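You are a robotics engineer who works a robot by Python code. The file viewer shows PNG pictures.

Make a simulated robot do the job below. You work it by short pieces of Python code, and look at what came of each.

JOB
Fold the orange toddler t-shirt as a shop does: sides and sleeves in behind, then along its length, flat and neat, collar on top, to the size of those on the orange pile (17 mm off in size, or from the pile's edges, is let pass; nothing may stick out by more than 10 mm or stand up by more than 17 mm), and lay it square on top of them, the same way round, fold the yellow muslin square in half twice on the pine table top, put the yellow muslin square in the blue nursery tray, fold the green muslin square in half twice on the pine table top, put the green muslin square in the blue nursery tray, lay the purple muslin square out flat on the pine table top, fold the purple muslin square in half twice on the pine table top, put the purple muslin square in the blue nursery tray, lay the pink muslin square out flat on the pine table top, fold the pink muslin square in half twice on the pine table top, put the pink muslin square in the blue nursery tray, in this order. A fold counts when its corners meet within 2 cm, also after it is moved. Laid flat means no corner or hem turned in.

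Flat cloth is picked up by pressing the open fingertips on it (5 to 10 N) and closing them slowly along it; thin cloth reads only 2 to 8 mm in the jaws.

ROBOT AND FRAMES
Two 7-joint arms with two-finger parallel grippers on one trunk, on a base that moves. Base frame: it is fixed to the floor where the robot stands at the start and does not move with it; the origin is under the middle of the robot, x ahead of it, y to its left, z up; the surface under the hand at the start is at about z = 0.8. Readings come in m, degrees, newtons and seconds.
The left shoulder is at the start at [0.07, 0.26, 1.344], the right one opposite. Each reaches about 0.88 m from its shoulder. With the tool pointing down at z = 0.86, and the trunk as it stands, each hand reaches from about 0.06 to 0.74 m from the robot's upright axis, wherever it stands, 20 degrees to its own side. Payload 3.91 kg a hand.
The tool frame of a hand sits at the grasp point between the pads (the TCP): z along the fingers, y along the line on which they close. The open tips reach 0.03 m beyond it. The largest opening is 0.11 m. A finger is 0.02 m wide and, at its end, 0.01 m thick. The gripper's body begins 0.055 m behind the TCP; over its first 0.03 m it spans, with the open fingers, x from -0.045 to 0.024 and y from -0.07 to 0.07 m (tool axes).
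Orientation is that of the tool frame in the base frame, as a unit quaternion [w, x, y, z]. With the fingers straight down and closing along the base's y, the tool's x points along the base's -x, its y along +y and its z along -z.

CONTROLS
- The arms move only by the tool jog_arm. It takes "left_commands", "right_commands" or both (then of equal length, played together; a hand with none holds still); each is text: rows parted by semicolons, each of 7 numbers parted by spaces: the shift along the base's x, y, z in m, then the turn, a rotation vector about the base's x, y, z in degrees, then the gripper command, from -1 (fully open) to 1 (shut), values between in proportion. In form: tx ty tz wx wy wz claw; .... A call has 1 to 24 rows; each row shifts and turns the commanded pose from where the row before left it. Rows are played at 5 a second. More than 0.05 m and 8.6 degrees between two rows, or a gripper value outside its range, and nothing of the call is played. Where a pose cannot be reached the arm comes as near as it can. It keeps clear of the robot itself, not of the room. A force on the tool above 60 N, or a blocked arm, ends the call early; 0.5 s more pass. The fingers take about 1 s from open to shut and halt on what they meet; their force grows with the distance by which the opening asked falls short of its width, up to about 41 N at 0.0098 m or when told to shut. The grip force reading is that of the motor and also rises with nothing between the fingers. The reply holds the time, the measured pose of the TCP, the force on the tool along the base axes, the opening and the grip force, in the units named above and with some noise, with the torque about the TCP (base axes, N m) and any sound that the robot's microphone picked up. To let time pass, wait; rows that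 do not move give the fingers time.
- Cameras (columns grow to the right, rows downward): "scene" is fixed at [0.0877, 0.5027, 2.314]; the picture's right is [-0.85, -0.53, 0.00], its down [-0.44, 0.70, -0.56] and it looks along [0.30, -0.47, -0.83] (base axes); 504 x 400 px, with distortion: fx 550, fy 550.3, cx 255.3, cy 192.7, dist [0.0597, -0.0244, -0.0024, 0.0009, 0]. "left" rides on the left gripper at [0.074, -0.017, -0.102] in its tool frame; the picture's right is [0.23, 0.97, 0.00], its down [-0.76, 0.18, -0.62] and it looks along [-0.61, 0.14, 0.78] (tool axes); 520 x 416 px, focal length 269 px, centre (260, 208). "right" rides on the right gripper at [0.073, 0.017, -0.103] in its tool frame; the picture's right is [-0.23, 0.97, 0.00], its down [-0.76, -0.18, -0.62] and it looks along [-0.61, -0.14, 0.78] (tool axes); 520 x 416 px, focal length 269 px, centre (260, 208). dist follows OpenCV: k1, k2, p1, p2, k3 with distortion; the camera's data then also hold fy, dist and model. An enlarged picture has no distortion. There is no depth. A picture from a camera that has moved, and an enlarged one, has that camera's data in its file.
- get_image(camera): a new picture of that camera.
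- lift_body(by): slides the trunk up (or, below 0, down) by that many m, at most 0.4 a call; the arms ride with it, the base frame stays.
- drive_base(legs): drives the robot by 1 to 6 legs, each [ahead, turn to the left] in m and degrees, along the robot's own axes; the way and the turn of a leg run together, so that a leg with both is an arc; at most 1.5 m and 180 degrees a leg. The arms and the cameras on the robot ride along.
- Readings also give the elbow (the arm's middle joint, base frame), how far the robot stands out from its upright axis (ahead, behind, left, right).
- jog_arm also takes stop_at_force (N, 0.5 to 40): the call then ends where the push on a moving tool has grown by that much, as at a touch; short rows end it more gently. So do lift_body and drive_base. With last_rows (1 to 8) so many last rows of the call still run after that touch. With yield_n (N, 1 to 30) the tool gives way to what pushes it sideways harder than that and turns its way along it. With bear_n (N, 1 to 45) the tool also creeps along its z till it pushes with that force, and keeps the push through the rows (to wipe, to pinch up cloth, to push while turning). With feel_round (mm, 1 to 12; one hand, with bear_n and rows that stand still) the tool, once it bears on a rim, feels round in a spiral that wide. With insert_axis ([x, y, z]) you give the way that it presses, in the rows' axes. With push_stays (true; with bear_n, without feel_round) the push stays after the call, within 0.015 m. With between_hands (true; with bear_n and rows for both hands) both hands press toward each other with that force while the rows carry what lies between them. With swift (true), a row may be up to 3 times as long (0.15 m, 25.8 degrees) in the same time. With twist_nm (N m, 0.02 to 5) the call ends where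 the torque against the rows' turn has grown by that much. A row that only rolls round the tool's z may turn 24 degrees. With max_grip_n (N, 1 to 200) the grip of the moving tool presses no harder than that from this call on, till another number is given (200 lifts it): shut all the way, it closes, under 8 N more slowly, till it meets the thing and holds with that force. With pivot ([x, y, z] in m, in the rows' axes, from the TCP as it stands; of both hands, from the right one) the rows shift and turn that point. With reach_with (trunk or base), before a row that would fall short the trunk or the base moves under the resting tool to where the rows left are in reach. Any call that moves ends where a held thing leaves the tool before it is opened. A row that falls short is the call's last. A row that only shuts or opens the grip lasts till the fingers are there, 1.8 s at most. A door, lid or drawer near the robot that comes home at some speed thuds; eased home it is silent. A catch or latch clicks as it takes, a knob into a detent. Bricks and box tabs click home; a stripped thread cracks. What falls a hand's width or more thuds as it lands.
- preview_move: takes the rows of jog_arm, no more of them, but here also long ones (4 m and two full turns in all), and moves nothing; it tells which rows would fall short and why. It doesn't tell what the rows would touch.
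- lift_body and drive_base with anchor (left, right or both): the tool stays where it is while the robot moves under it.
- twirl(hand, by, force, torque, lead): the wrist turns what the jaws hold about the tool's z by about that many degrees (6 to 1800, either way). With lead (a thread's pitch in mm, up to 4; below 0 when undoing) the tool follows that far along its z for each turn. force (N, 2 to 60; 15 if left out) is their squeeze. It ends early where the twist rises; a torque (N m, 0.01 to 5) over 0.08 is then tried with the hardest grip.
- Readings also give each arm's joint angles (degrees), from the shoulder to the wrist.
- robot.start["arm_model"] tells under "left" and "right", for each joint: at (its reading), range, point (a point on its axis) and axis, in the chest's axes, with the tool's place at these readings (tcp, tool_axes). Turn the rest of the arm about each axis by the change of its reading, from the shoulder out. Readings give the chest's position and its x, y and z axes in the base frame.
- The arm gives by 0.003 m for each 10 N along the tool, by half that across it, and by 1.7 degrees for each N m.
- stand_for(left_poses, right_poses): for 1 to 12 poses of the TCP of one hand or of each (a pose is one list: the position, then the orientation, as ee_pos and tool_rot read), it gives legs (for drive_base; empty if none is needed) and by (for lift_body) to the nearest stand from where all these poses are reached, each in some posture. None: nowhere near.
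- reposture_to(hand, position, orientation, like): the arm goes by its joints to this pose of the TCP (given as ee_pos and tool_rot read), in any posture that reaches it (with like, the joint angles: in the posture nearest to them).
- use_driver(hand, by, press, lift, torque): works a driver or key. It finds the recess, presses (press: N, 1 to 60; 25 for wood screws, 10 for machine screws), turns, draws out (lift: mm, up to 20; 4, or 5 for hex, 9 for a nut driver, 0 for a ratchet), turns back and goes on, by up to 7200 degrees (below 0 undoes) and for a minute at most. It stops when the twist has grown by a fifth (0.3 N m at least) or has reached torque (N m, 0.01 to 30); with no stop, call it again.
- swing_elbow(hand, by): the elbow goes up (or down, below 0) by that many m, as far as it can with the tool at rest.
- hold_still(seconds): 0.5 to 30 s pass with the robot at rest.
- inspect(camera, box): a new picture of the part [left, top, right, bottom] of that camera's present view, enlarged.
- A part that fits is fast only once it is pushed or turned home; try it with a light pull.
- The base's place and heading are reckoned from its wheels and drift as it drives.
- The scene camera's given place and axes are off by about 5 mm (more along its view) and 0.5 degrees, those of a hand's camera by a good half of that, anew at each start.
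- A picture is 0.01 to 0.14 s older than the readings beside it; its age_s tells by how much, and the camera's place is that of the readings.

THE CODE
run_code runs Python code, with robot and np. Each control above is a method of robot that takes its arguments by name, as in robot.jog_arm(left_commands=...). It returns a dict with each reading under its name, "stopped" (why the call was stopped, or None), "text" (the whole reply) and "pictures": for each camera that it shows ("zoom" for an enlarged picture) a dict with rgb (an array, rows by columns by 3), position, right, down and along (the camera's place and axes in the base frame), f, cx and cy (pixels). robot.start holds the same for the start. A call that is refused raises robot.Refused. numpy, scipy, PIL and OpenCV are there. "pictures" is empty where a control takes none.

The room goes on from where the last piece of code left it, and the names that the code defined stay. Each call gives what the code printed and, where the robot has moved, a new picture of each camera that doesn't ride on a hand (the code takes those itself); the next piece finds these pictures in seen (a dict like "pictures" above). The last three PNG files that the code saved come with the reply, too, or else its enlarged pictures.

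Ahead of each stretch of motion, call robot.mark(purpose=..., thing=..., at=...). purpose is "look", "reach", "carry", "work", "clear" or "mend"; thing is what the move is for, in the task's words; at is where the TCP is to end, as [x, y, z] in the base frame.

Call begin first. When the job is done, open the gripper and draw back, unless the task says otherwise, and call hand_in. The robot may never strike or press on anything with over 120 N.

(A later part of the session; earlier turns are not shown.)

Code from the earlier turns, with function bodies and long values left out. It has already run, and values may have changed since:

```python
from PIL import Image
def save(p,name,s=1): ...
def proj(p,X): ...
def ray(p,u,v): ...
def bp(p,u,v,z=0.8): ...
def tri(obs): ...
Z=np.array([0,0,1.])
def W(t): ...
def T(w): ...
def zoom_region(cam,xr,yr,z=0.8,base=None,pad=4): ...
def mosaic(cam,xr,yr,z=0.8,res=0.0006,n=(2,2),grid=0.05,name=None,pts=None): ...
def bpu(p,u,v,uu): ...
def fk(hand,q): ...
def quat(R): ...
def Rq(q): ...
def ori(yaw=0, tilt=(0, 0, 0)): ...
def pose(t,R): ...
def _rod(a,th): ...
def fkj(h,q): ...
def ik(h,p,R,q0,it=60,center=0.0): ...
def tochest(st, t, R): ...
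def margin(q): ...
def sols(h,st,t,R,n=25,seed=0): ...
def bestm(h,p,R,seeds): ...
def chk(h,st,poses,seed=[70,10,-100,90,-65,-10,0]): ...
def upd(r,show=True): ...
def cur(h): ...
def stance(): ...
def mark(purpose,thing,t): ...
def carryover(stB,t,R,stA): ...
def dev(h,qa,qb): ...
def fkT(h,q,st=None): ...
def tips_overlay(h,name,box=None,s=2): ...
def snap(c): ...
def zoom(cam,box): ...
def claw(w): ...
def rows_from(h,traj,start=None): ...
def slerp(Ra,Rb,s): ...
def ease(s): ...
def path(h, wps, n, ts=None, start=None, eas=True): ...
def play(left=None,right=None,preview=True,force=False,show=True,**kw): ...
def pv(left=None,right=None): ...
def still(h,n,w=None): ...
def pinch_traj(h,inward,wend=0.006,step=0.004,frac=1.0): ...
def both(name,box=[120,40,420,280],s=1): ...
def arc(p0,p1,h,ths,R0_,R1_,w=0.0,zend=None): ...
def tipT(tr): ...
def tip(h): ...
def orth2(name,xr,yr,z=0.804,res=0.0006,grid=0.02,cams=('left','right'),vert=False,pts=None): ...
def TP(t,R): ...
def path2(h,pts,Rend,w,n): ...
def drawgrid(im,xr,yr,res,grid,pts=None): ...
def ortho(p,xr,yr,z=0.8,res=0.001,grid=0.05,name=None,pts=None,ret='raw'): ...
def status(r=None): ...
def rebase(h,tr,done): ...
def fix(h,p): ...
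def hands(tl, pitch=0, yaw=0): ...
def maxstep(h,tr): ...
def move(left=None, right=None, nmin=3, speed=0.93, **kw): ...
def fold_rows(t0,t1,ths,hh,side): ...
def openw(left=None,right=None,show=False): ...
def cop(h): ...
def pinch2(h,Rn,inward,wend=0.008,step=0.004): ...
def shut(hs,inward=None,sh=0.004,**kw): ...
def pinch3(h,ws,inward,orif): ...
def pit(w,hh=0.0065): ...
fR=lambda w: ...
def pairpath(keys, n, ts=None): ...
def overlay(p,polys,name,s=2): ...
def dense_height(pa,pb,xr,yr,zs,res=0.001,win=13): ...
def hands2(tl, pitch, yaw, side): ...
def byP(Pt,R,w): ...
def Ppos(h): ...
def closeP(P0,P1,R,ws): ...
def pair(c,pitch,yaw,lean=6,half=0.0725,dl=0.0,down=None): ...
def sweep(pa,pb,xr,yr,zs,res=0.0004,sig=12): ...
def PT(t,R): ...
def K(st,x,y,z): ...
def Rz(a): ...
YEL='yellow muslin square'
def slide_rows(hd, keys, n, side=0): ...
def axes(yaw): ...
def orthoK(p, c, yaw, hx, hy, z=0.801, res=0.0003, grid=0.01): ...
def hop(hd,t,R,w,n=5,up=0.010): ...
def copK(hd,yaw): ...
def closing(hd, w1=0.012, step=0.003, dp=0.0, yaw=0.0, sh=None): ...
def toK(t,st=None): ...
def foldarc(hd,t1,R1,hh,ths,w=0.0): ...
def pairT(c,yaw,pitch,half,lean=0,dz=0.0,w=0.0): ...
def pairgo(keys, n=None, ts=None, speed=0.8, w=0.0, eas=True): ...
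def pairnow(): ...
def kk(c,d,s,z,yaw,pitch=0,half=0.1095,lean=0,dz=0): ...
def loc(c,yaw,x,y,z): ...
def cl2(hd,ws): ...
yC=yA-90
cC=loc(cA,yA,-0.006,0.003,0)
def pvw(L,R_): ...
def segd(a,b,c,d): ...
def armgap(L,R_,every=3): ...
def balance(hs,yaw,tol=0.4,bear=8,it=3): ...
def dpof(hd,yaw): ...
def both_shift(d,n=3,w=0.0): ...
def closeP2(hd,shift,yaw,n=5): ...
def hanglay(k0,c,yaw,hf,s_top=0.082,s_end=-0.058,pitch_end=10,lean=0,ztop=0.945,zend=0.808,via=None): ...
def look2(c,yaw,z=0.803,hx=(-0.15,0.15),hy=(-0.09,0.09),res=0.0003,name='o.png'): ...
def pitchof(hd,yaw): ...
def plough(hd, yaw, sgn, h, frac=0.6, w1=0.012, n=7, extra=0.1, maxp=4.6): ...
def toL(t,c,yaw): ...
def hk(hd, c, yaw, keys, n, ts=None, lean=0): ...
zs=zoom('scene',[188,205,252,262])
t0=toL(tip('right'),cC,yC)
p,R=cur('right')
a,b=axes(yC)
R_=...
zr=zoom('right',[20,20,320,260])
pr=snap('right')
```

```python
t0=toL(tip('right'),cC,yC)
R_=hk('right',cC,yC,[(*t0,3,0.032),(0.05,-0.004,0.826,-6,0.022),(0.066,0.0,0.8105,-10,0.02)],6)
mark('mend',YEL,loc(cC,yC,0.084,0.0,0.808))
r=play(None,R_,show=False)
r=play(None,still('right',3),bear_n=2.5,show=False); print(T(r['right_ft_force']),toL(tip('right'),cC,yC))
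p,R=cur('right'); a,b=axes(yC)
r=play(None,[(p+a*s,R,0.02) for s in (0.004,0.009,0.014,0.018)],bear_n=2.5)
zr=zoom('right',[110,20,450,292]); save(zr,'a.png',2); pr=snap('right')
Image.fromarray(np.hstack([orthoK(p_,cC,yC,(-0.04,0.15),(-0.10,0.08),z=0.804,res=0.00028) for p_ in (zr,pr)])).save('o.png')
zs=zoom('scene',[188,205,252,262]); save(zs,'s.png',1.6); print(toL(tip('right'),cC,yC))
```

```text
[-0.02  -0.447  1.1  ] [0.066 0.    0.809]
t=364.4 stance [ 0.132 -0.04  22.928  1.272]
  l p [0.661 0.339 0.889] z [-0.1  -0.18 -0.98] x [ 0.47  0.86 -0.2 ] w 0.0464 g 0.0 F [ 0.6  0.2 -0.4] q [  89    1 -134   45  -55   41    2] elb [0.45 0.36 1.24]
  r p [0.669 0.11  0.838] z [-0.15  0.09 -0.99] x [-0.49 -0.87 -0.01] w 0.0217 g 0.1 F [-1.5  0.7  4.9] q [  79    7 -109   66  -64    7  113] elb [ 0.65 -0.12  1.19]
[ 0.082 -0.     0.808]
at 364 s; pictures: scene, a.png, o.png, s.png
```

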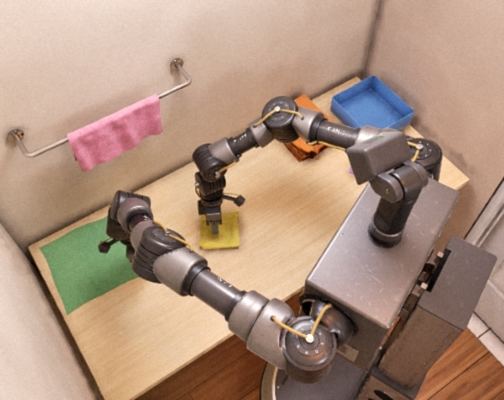

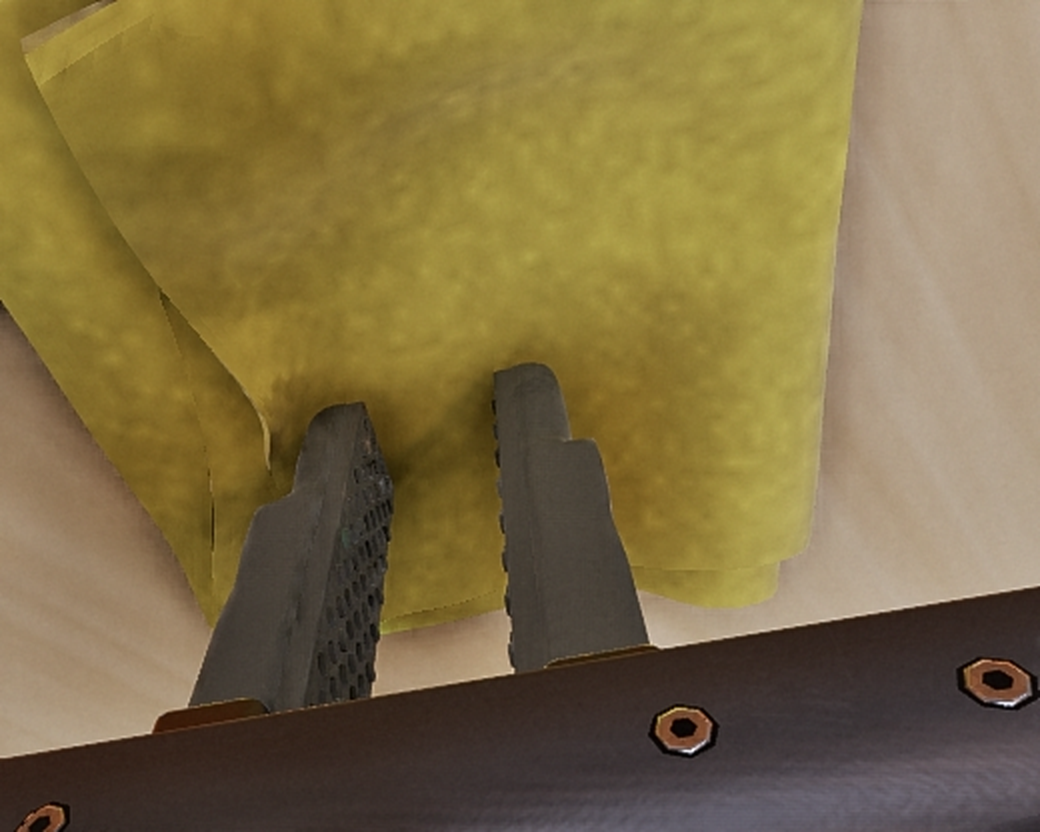

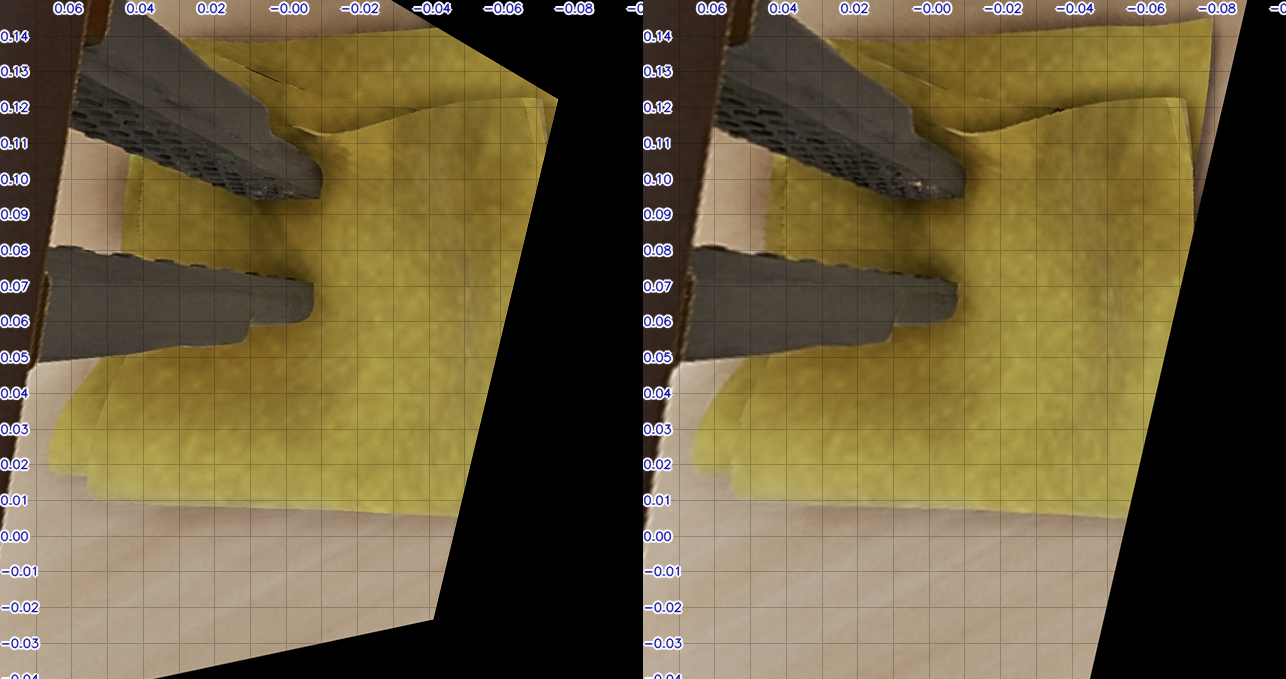

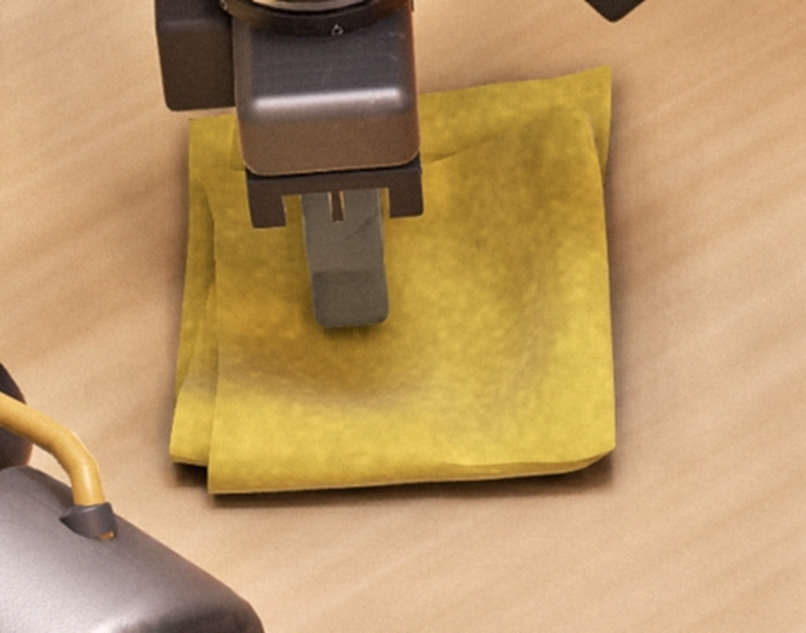

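```python
t0=toL(tip('right'),cC,yC)
R_=hk('right',cC,yC,[(*t0,-10,0.0217),(0.084,-0.002,0.822,-8,0.0217),(0.104,-0.016,0.821,-3,0.05),(0.109,-0.02,0.8075,-2,0.05)],8,ts=[0,0.28,0.68,1])
mark('mend',YEL,loc(cC,yC,0.119,-0.02,0.804))
r=play(None,R_,show=False)
r=play(None,still('right',4),bear_n=7,show=False); print(T(r['right_ft_force']),toL(tip('right'),cC,yC))
balance(['right'],yC,tol=0.5,bear=7)
zr=zoom('right',[110,20,450,292]); save(zr,'a.png',2)
```

```text
[-0.051 -0.132  7.4  ] [ 0.11  -0.02   0.804]
right cop 0.0228 dp 0.32
{'right': (array([0.014, 0.001]), 7.0)}
at 368 s; pictures: scene, a.png
```

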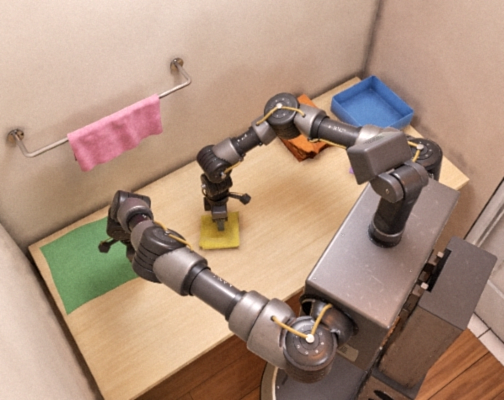

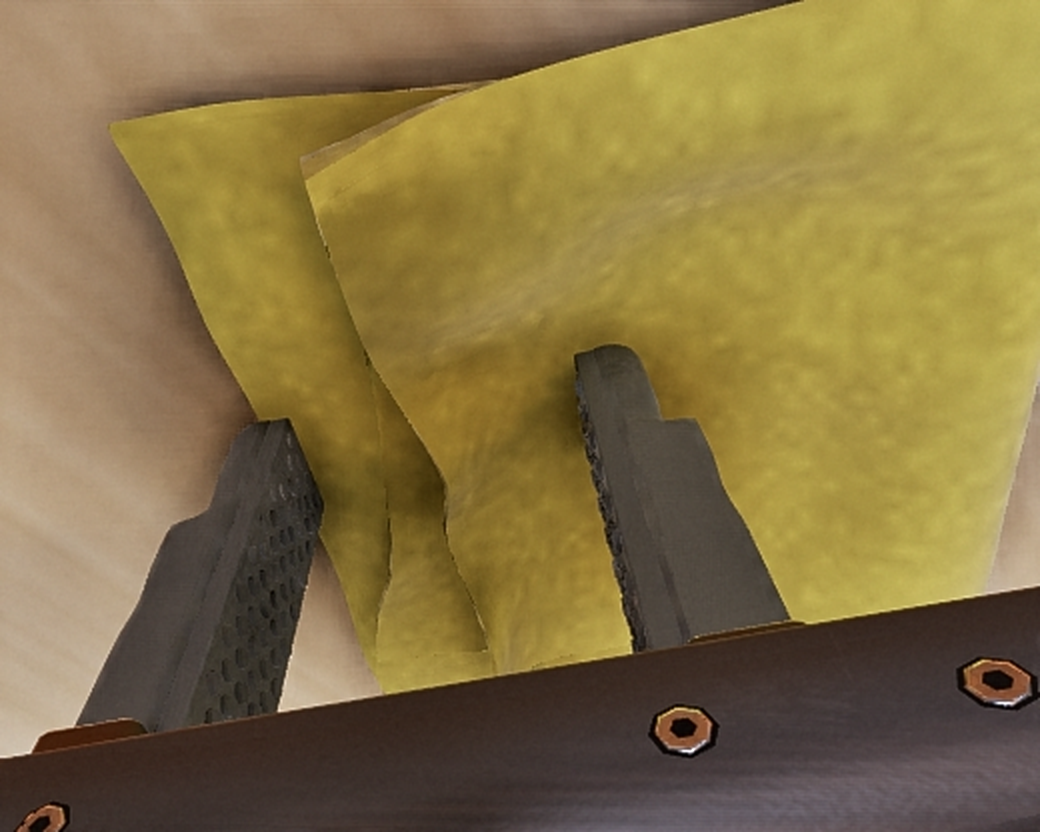

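```python
r=play(None,plough('right',yC,-1,0.0016,frac=-1.0,w1=0.029,n=6,extra=-0.1),bear_n=7); print(copK('right',yC))
zr=zoom('right',[110,20,450,292]); save(zr,'a.png',2); pr=snap('right')
Image.fromarray(np.hstack([orthoK(p_,cC,yC,(-0.02,0.17),(-0.10,0.08),z=0.804,res=0.00028) for p_ in (zr,pr)])).save('o.png')
zs=zoom('scene',[188,200,252,257]); save(zs,'s.png',1.6); print(toL(tip('right'),cC,yC))
```

```text
t=369.8 stance [ 0.132 -0.04  22.923  1.272]
  l p [0.661 0.339 0.89 ] z [-0.1  -0.18 -0.98] x [ 0.47  0.86 -0.2 ] w 0.0464 g 0.0 F [ 0.4  0.1 -0.4] q [  89    1 -134   45  -55   41    2] elb [0.45 0.36 1.24]
  r p [0.688 0.078 0.834] z [-0.04  0.02 -1.  ] x [-0.48 -0.88  0.  ] w 0.0289 g 0.0 F [-2.1  0.2  7.9] q [  80    9 -110   69  -65    0  114] elb [ 0.65 -0.14  1.2 ]
[0.007 0.001]
[ 0.118 -0.019  0.804]
at 370 s; pictures: scene, a.png, o.png, s.png
```

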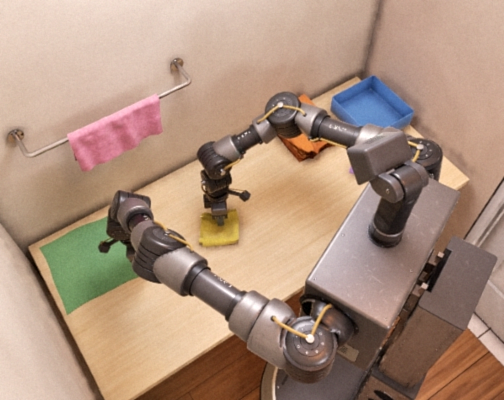

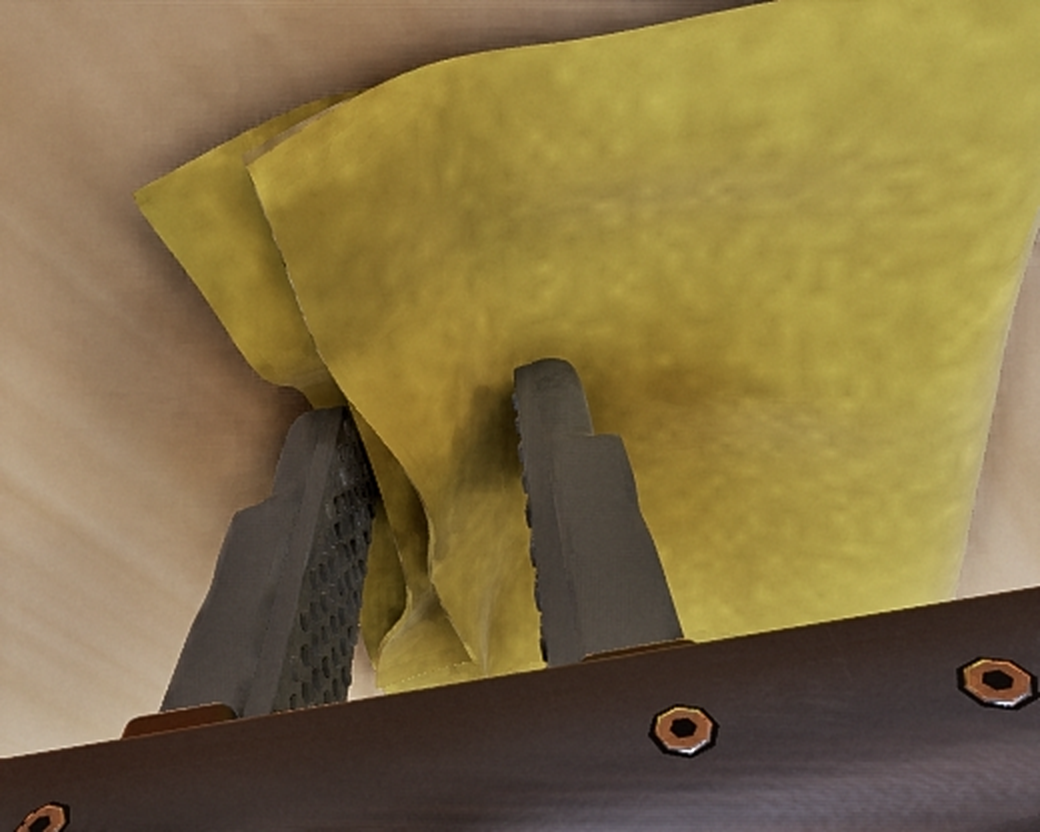

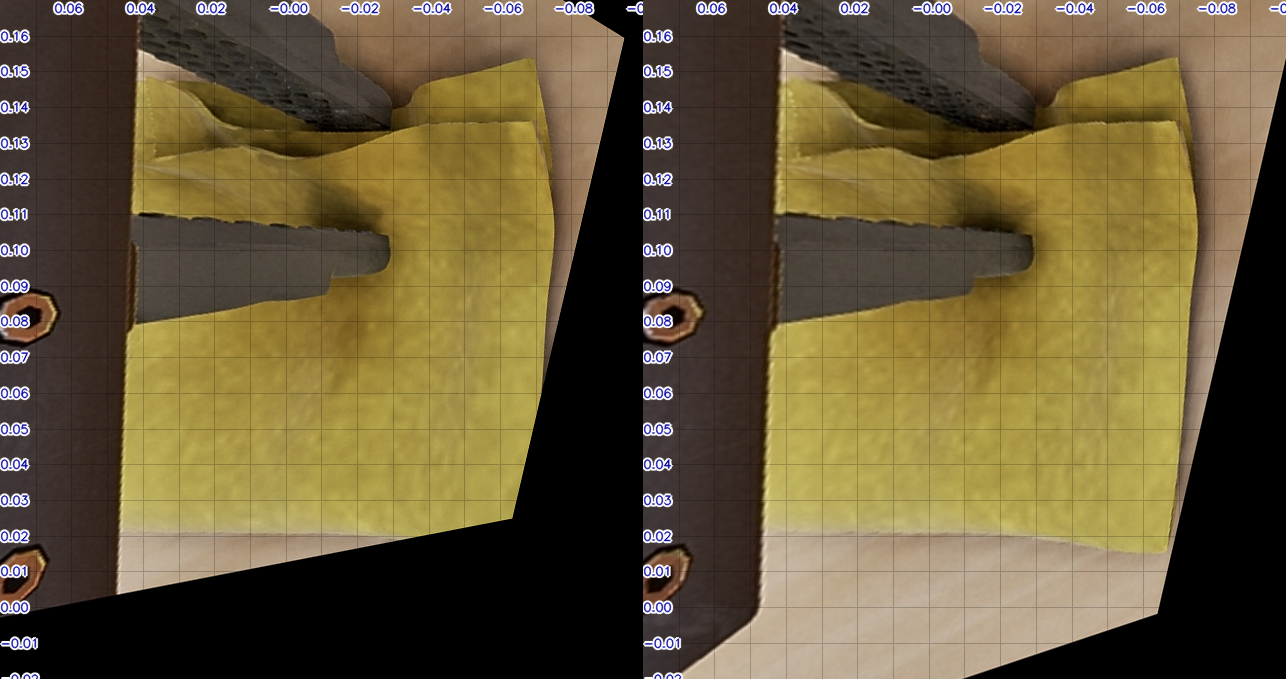

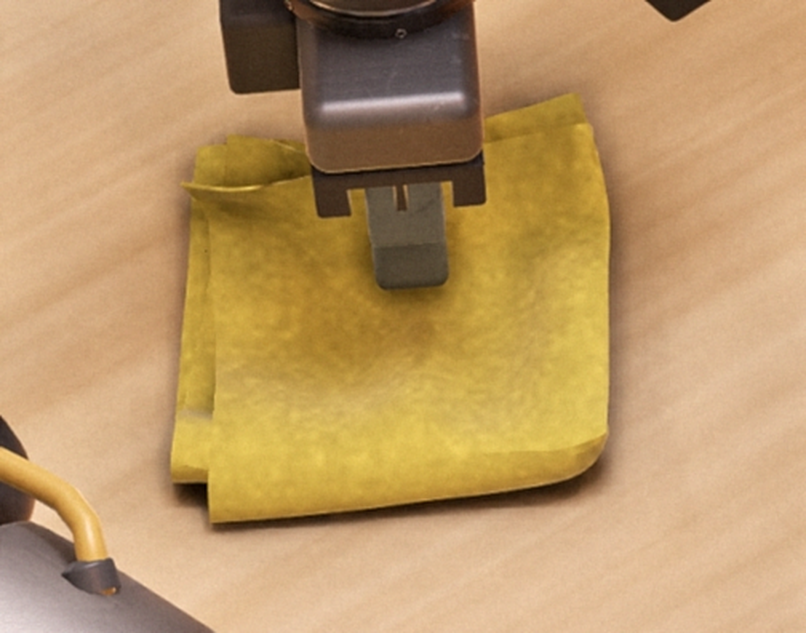

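```python
t0=toL(tip('right'),cC,yC); p,R=cur('right')
R_=[(p+Z*0.008,R,0.029)]+hk('right',cC,yC,[(t0[0],t0[1],0.812,-2.5,0.029),(0.112,-0.012,0.832,-2,0.029),(0.095,0.012,0.84,0,0.029)],5)
mark('look',YEL,loc(cC,yC,0.095,0.012,0.84))
r=play(None,R_)
zr=zoom('right',[60,0,400,272]); save(zr,'a.png',2)
zs=zoom('scene',[188,200,252,257]); save(zs,'s.png',1.8)
Image.fromarray(np.hstack([orthoK(p_,cC,yC,(-0.0,0.18),(-0.10,0.08),z=0.804,res=0.00028) for p_ in (zr,zs)])).save('o.png')
```

```text
t=371.6 stance [ 0.133 -0.04  22.923  1.272]
  l p [0.662 0.339 0.889] z [-0.1  -0.18 -0.98] x [ 0.47  0.86 -0.2 ] w 0.0464 g 0.1 F [ 0.5  0.1 -0.4] q [  89    1 -134   45  -55   41    2] elb [0.45 0.36 1.24]
  r p [0.683 0.116 0.867] z [-0.  0. -1.] x [-0.49 -0.87 -0.  ] w 0.0289 g 0.1 F [ 0.  -0.3 -0.4] q [  83    4 -108   67  -70    0  117] elb [ 0.64 -0.1   1.21]
at 372 s; pictures: scene, a.png, s.png, o.png
```

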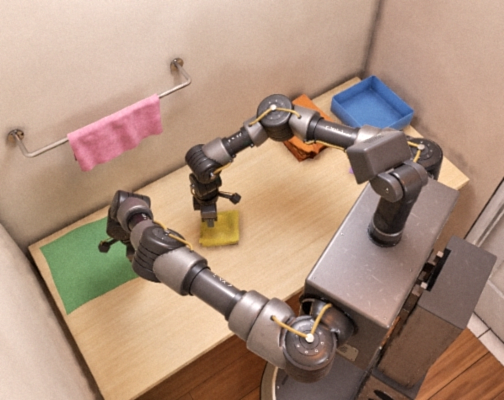

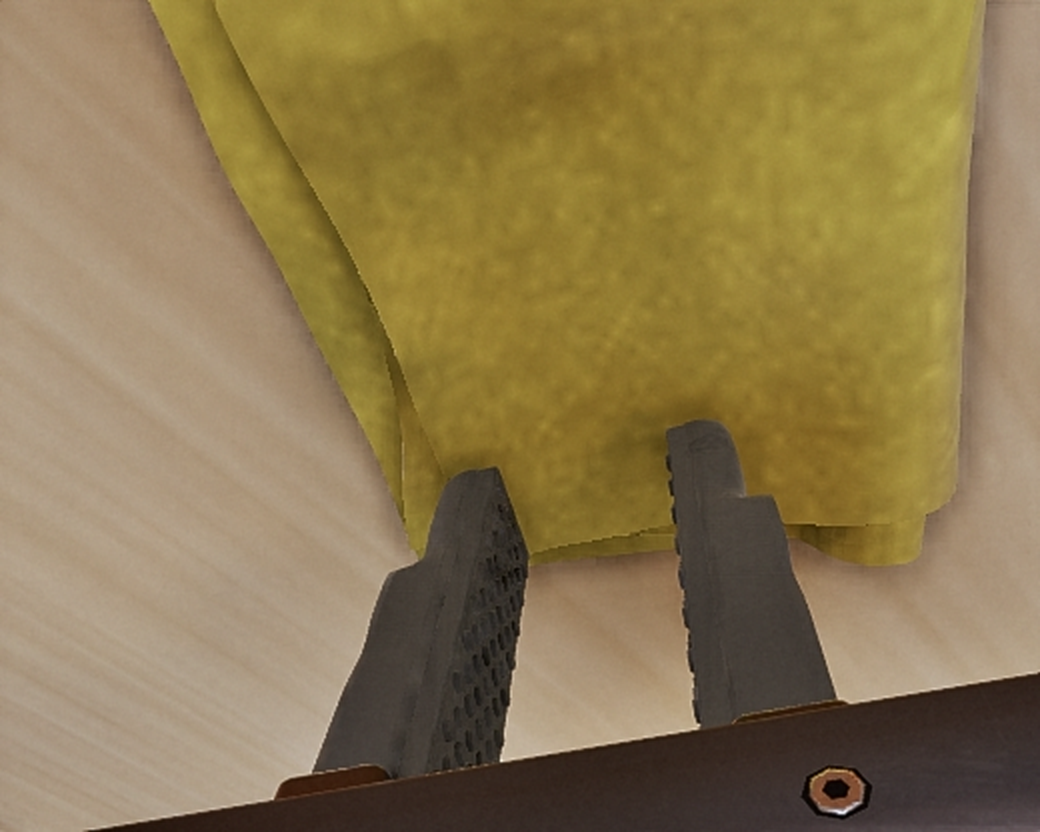

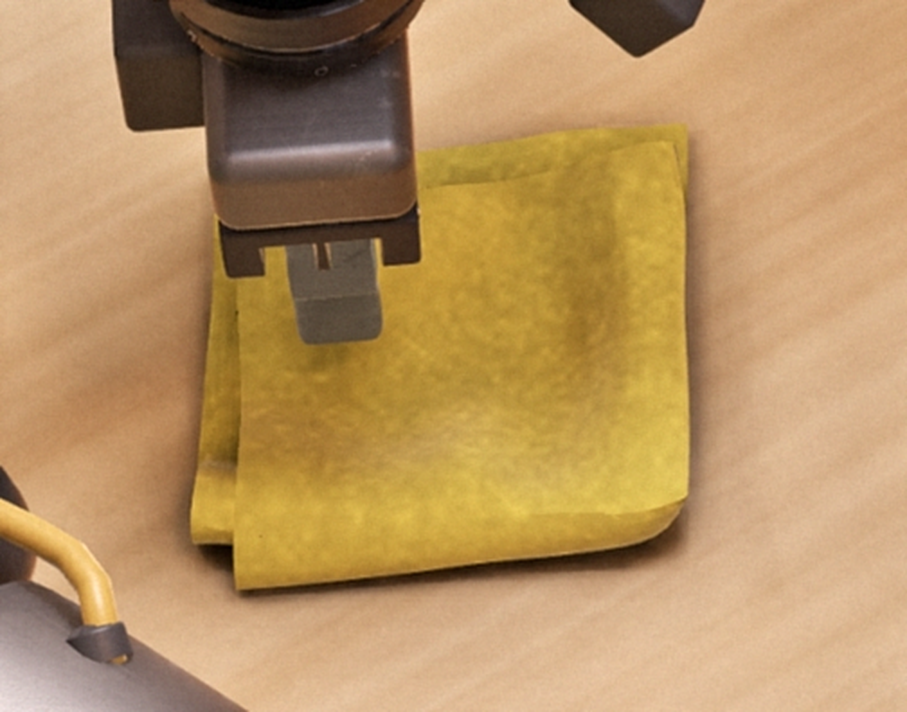

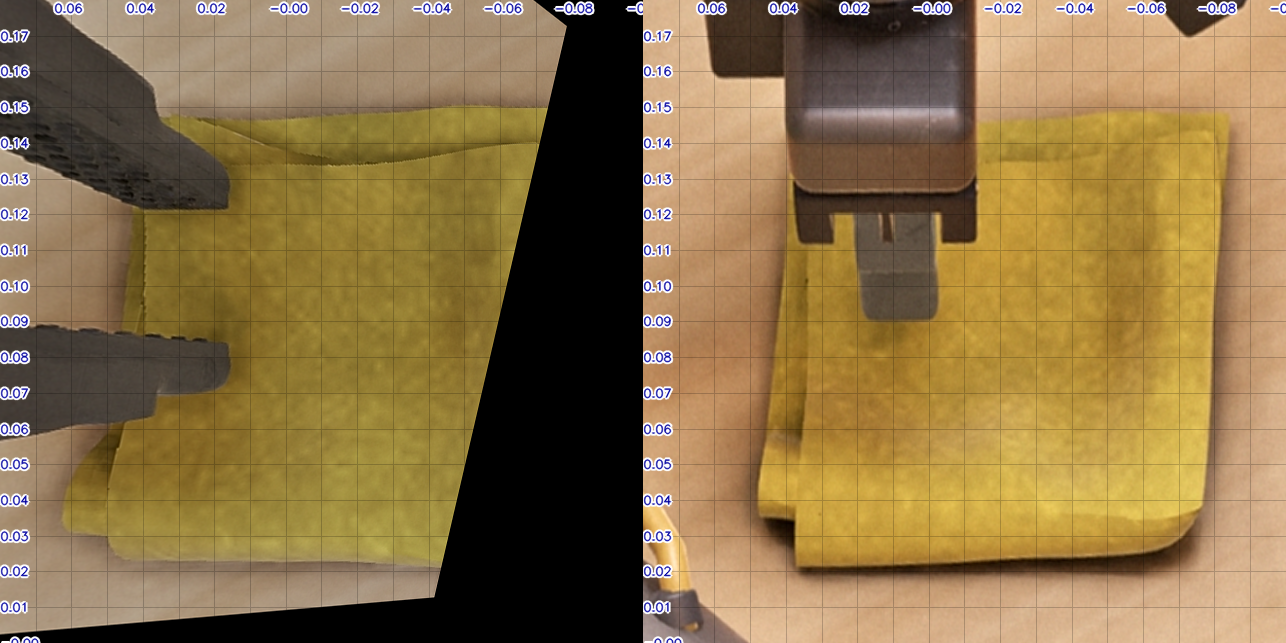

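```python
t0=toL(tip('right'),cC,yC)
R_=hk('right',cC,yC,[(*t0,0,0.029,0),(0.09,-0.035,0.846,0,0.029,45),(0.087,-0.072,0.835,2,0.028,90)],16)
mark('reach',YEL,loc(cC,yC,0.087,-0.072,0.835)); print(maxstep('right',R_))
r=play(None,R_)
zr=zoom('right',[20,60,260,252]); save(zr,'a.png',2)
zs=zoom('scene',[188,200,252,257]); save(zs,'s.png',1.8); pr=snap('right')
Image.fromarray(np.hstack([orthoK(p_,cC,yC,(-0.0,0.18),(-0.10,0.08),z=0.804,res=0.00028) for p_ in (pr,zs)])).save('o.png')
```

```text
0.8633675656042863
t=375.1 stance [ 0.133 -0.04  22.923  1.273]
  l p [0.662 0.339 0.889] z [-0.1  -0.18 -0.98] x [ 0.47  0.86 -0.2 ] w 0.0464 g 0.2 F [ 0.5  0.1 -0.4] q [  89    1 -134   44  -55   41    2] elb [0.45 0.36 1.24]
  r p [0.633 0.048 0.864] z [ 0.02  0.03 -1.  ] x [ 0.87 -0.49  0.  ] w 0.0289 g 0.1 F [ 0.4 -0.1 -0.3] q [  90   12 -123   96  -56   -5   46] elb [ 0.66 -0.15  1.26]
at 375 s; pictures: scene, a.png, s.png, o.png
```

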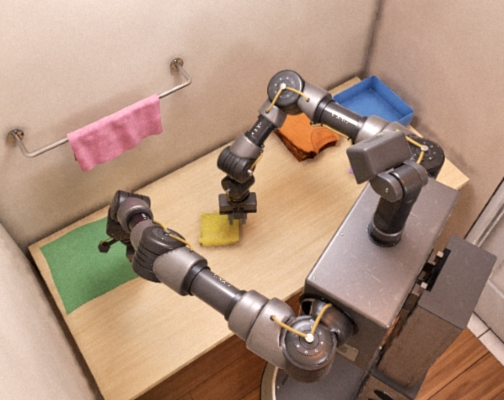

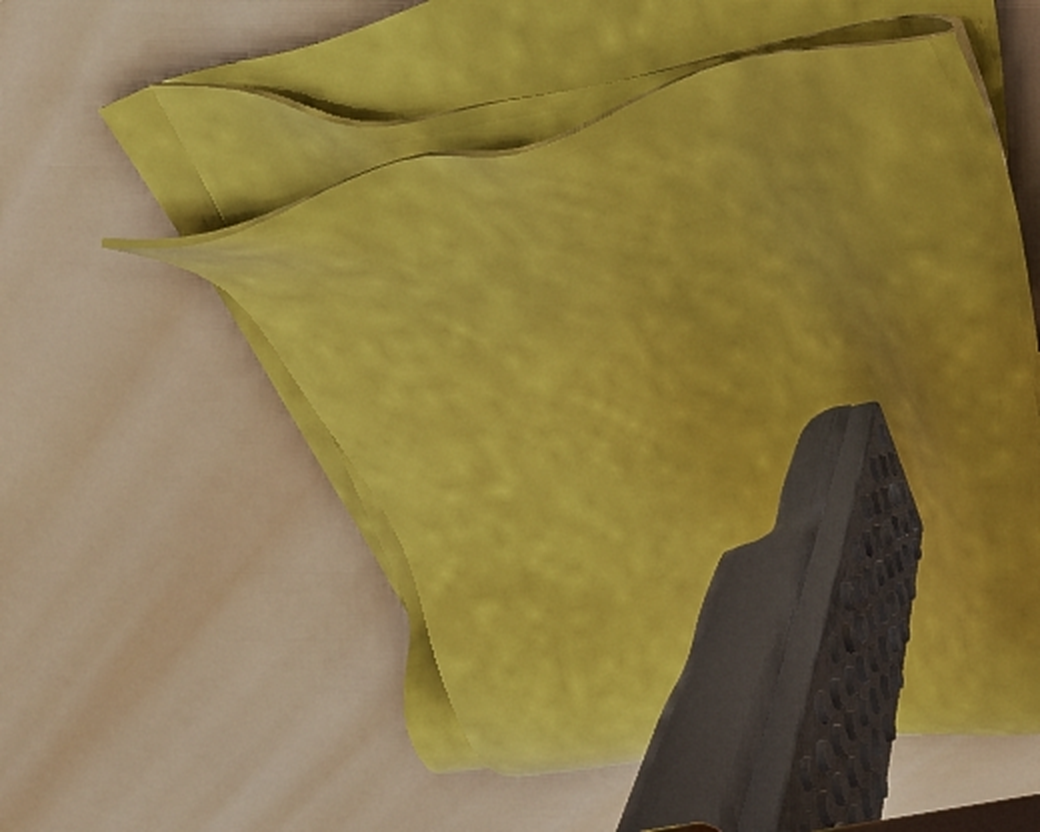

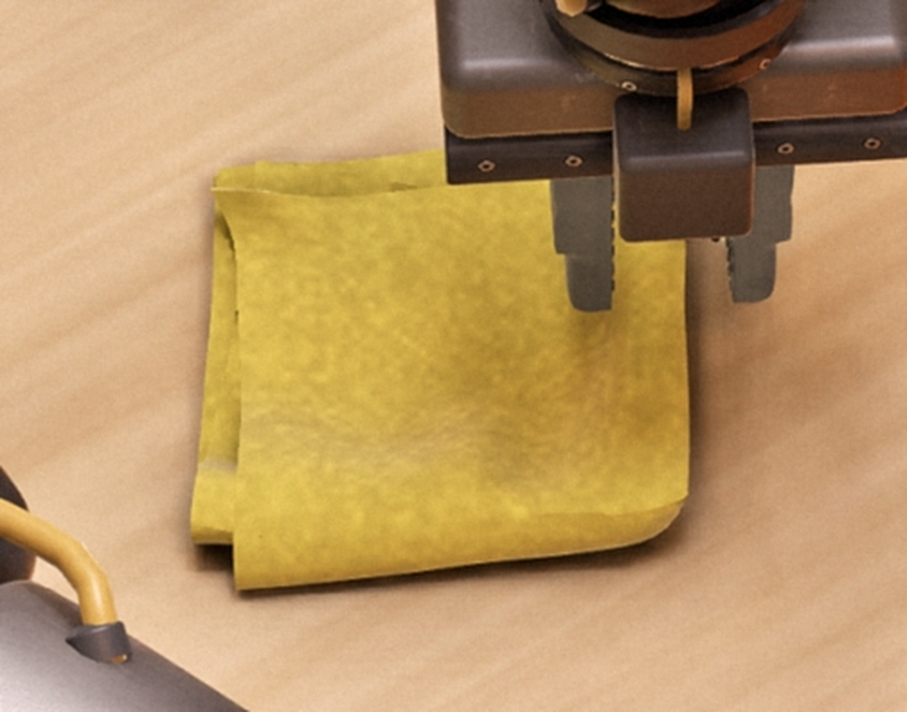

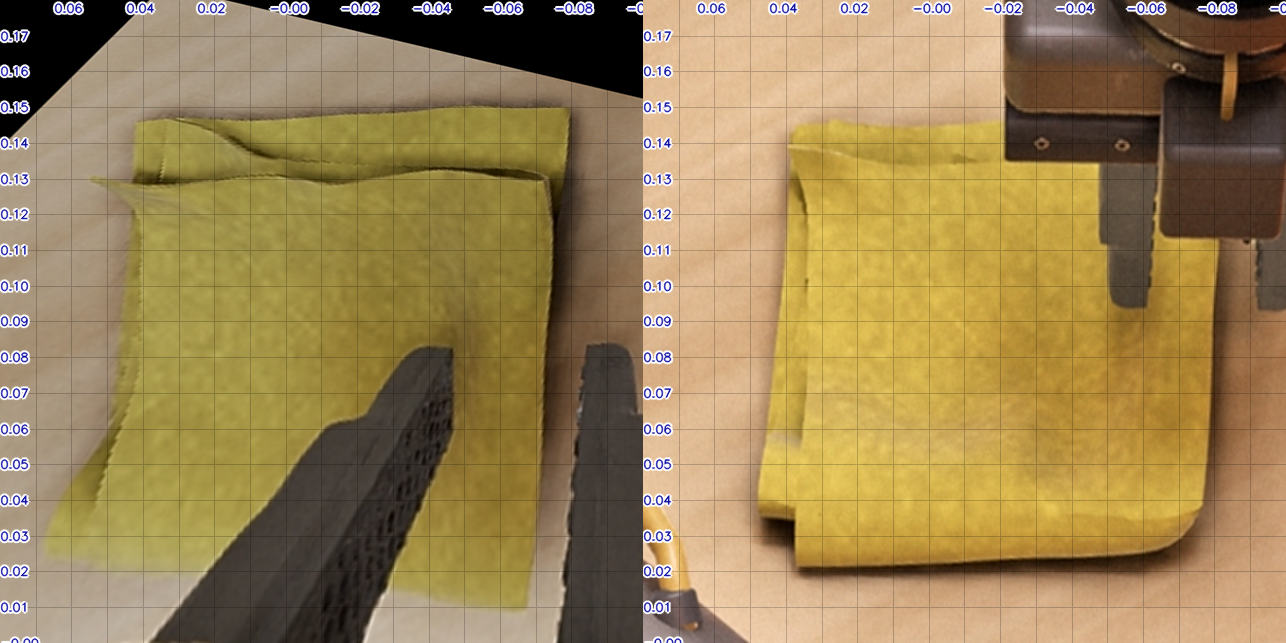

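```python
def triL(obs,c,yaw):
    X,e=tri(obs); return toL(T(X),c,yaw),e
k1r=T(bp(zr,101/2,107/2,0.802)); k1s=T(bp(zs,218/1.8,167/1.8,0.802)); print(k1r,k1s,k1r-k1s)
zs2=dict(zs); zs2['position']=np.array(zs['position'])+W(k1r-k1s)
pts_={}
for nm,a_,b_ in (('K1',(101,107),(218,167)),('K3',(150,86),(257,161)),('K4',(103,243),(212,189))):
    pts_[nm],e=triL([(zr,a_[0]/2,a_[1]/2),(zs2,b_[0]/1.8,b_[1]/1.8)],cC,yC); print(nm,pts_[nm],e)
print([(a_,b_,round(np.linalg.norm(pts_[a_]-pts_[b_]),4)) for a_ in pts_ for b_ in pts_ if a_<b_])
```

```text
[0.741 0.12  0.802] [0.739 0.114 0.802] [0.002 0.006 0.   ]
K1 [0.146 0.043 0.802] [0.0, 0.0]
K3 [0.146 0.033 0.803] [0.0004, 0.0004]
K4 [0.132 0.044 0.815] [0.0003, 0.0003]
[('K1', 'K3', np.float64(0.01)), ('K1', 'K4', np.float64(0.019)), ('K3', 'K4', np.float64(0.0217))]
at 375 s; pictures: none, as the robot has not moved
```

```python
t0=toL(tip('right'),cC,yC)
R_=hk('right',cC,yC,[(*t0,2,0.029,90),(0.098,-0.01,0.834,-6,0.029,90),(0.108,0.016,0.816,-8,0.029,90),(0.128,0.017,0.8095,-8,0.029,90)],9)
mark('mend',YEL,loc(cC,yC,0.128,0.017,0.808))
r=play(None,R_,show=False)
r=play(None,still('right',5),bear_n=6,show=False); print(T(r['right_ft_force']),toL(tip('right'),cC,yC))
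save(zoom('right',[110,60,350,252]),'b.png',1.5)
t0=toL(tip('right'),cC,yC)
R_=hk('right',cC,yC,[(*t0,-8,0.029,90),(t0[0],t0[1]-0.003,0.83,-6,0.029,90),(0.10,-0.04,0.838,0,0.029,90),(0.087,-0.072,0.83,2,0.029,90)],9)
mark('reach',YEL,loc(cC,yC,0.087,-0.072,0.83))
r=play(None,R_)
zr=zoom('right',[20,60,260,252]); save(zr,'a.png',2)
zs=zoom('scene',[188,200,252,257]); save(zs,'s.png',1.8)
```

```text
[0.091 0.041 6.5  ] [0.128 0.017 0.807]
t=380.8 stance [ 0.133 -0.04  22.923  1.272]
  l p [0.662 0.339 0.889] z [-0.1  -0.18 -0.98] x [ 0.47  0.86 -0.2 ] w 0.0464 g 0.1 F [ 0.6  0.2 -0.2] q [  89    1 -134   45  -55   41    2] elb [0.45 0.36 1.24]
  r p [0.632 0.047 0.858] z [ 0.02  0.03 -1.  ] x [ 0.87 -0.49  0.01] w 0.0289 g 0.2 F [ 0.2 -0.  -0.3] q [  85   14 -115   94  -63   -8   42] elb [ 0.67 -0.17  1.23]
at 381 s; pictures: scene, b.png, a.png, s.png
```

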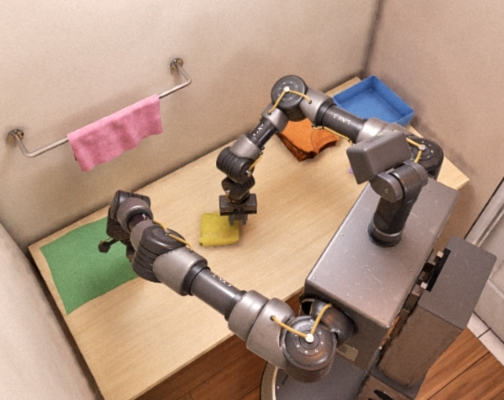

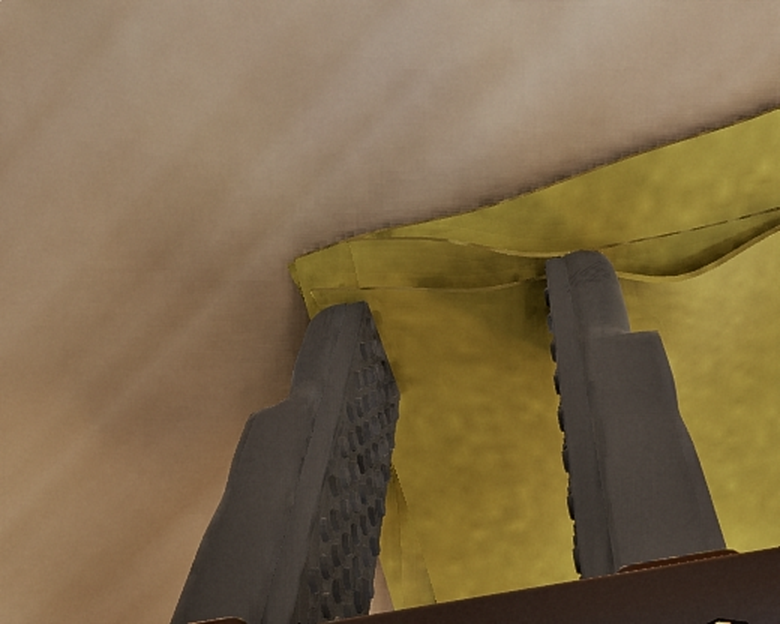

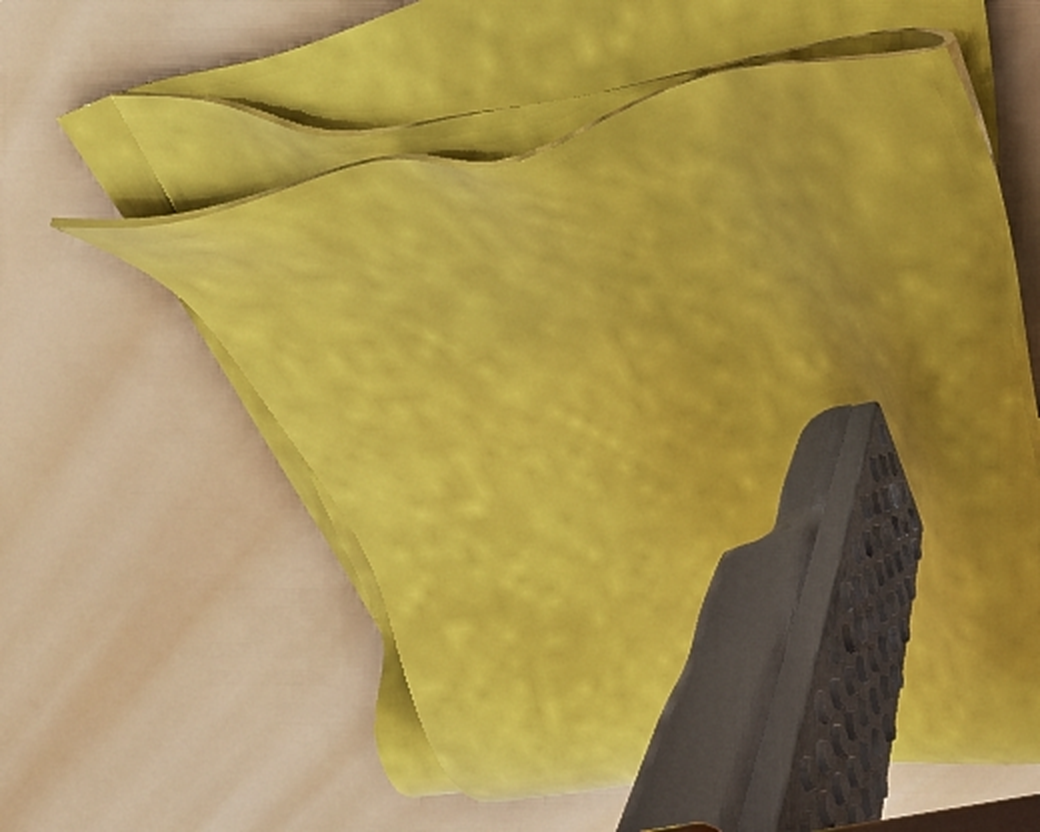

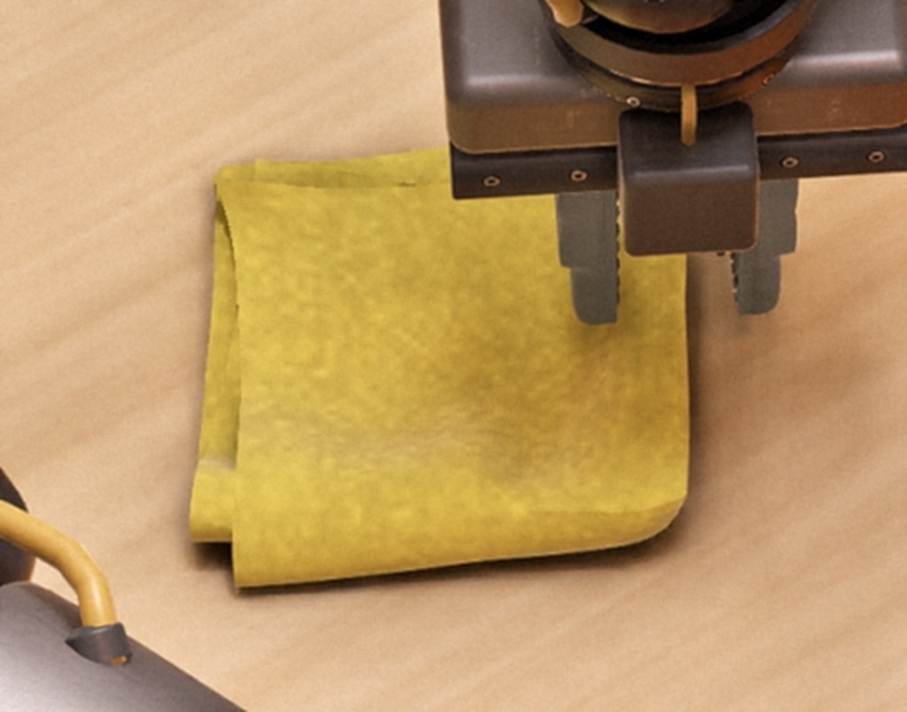

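```python
print(zr['rgb'].shape, zs['rgb'].shape)
Image.fromarray(zr['rgb']).resize((zr['rgb'].shape[1]*2,zr['rgb'].shape[0]*2),Image.BICUBIC).save('a.png')
Image.fromarray(zs['rgb']).resize((int(zs['rgb'].shape[1]*1.8),int(zs['rgb'].shape[0]*1.8)),Image.BICUBIC).save('b.png')
ps=snap('scene'); Image.fromarray(ps['rgb']).resize((1008,800),Image.BICUBIC).save('c.png')
```

```text
(416, 520, 3) (396, 504, 3)
at 381 s; pictures: a.png, b.png, c.png
```

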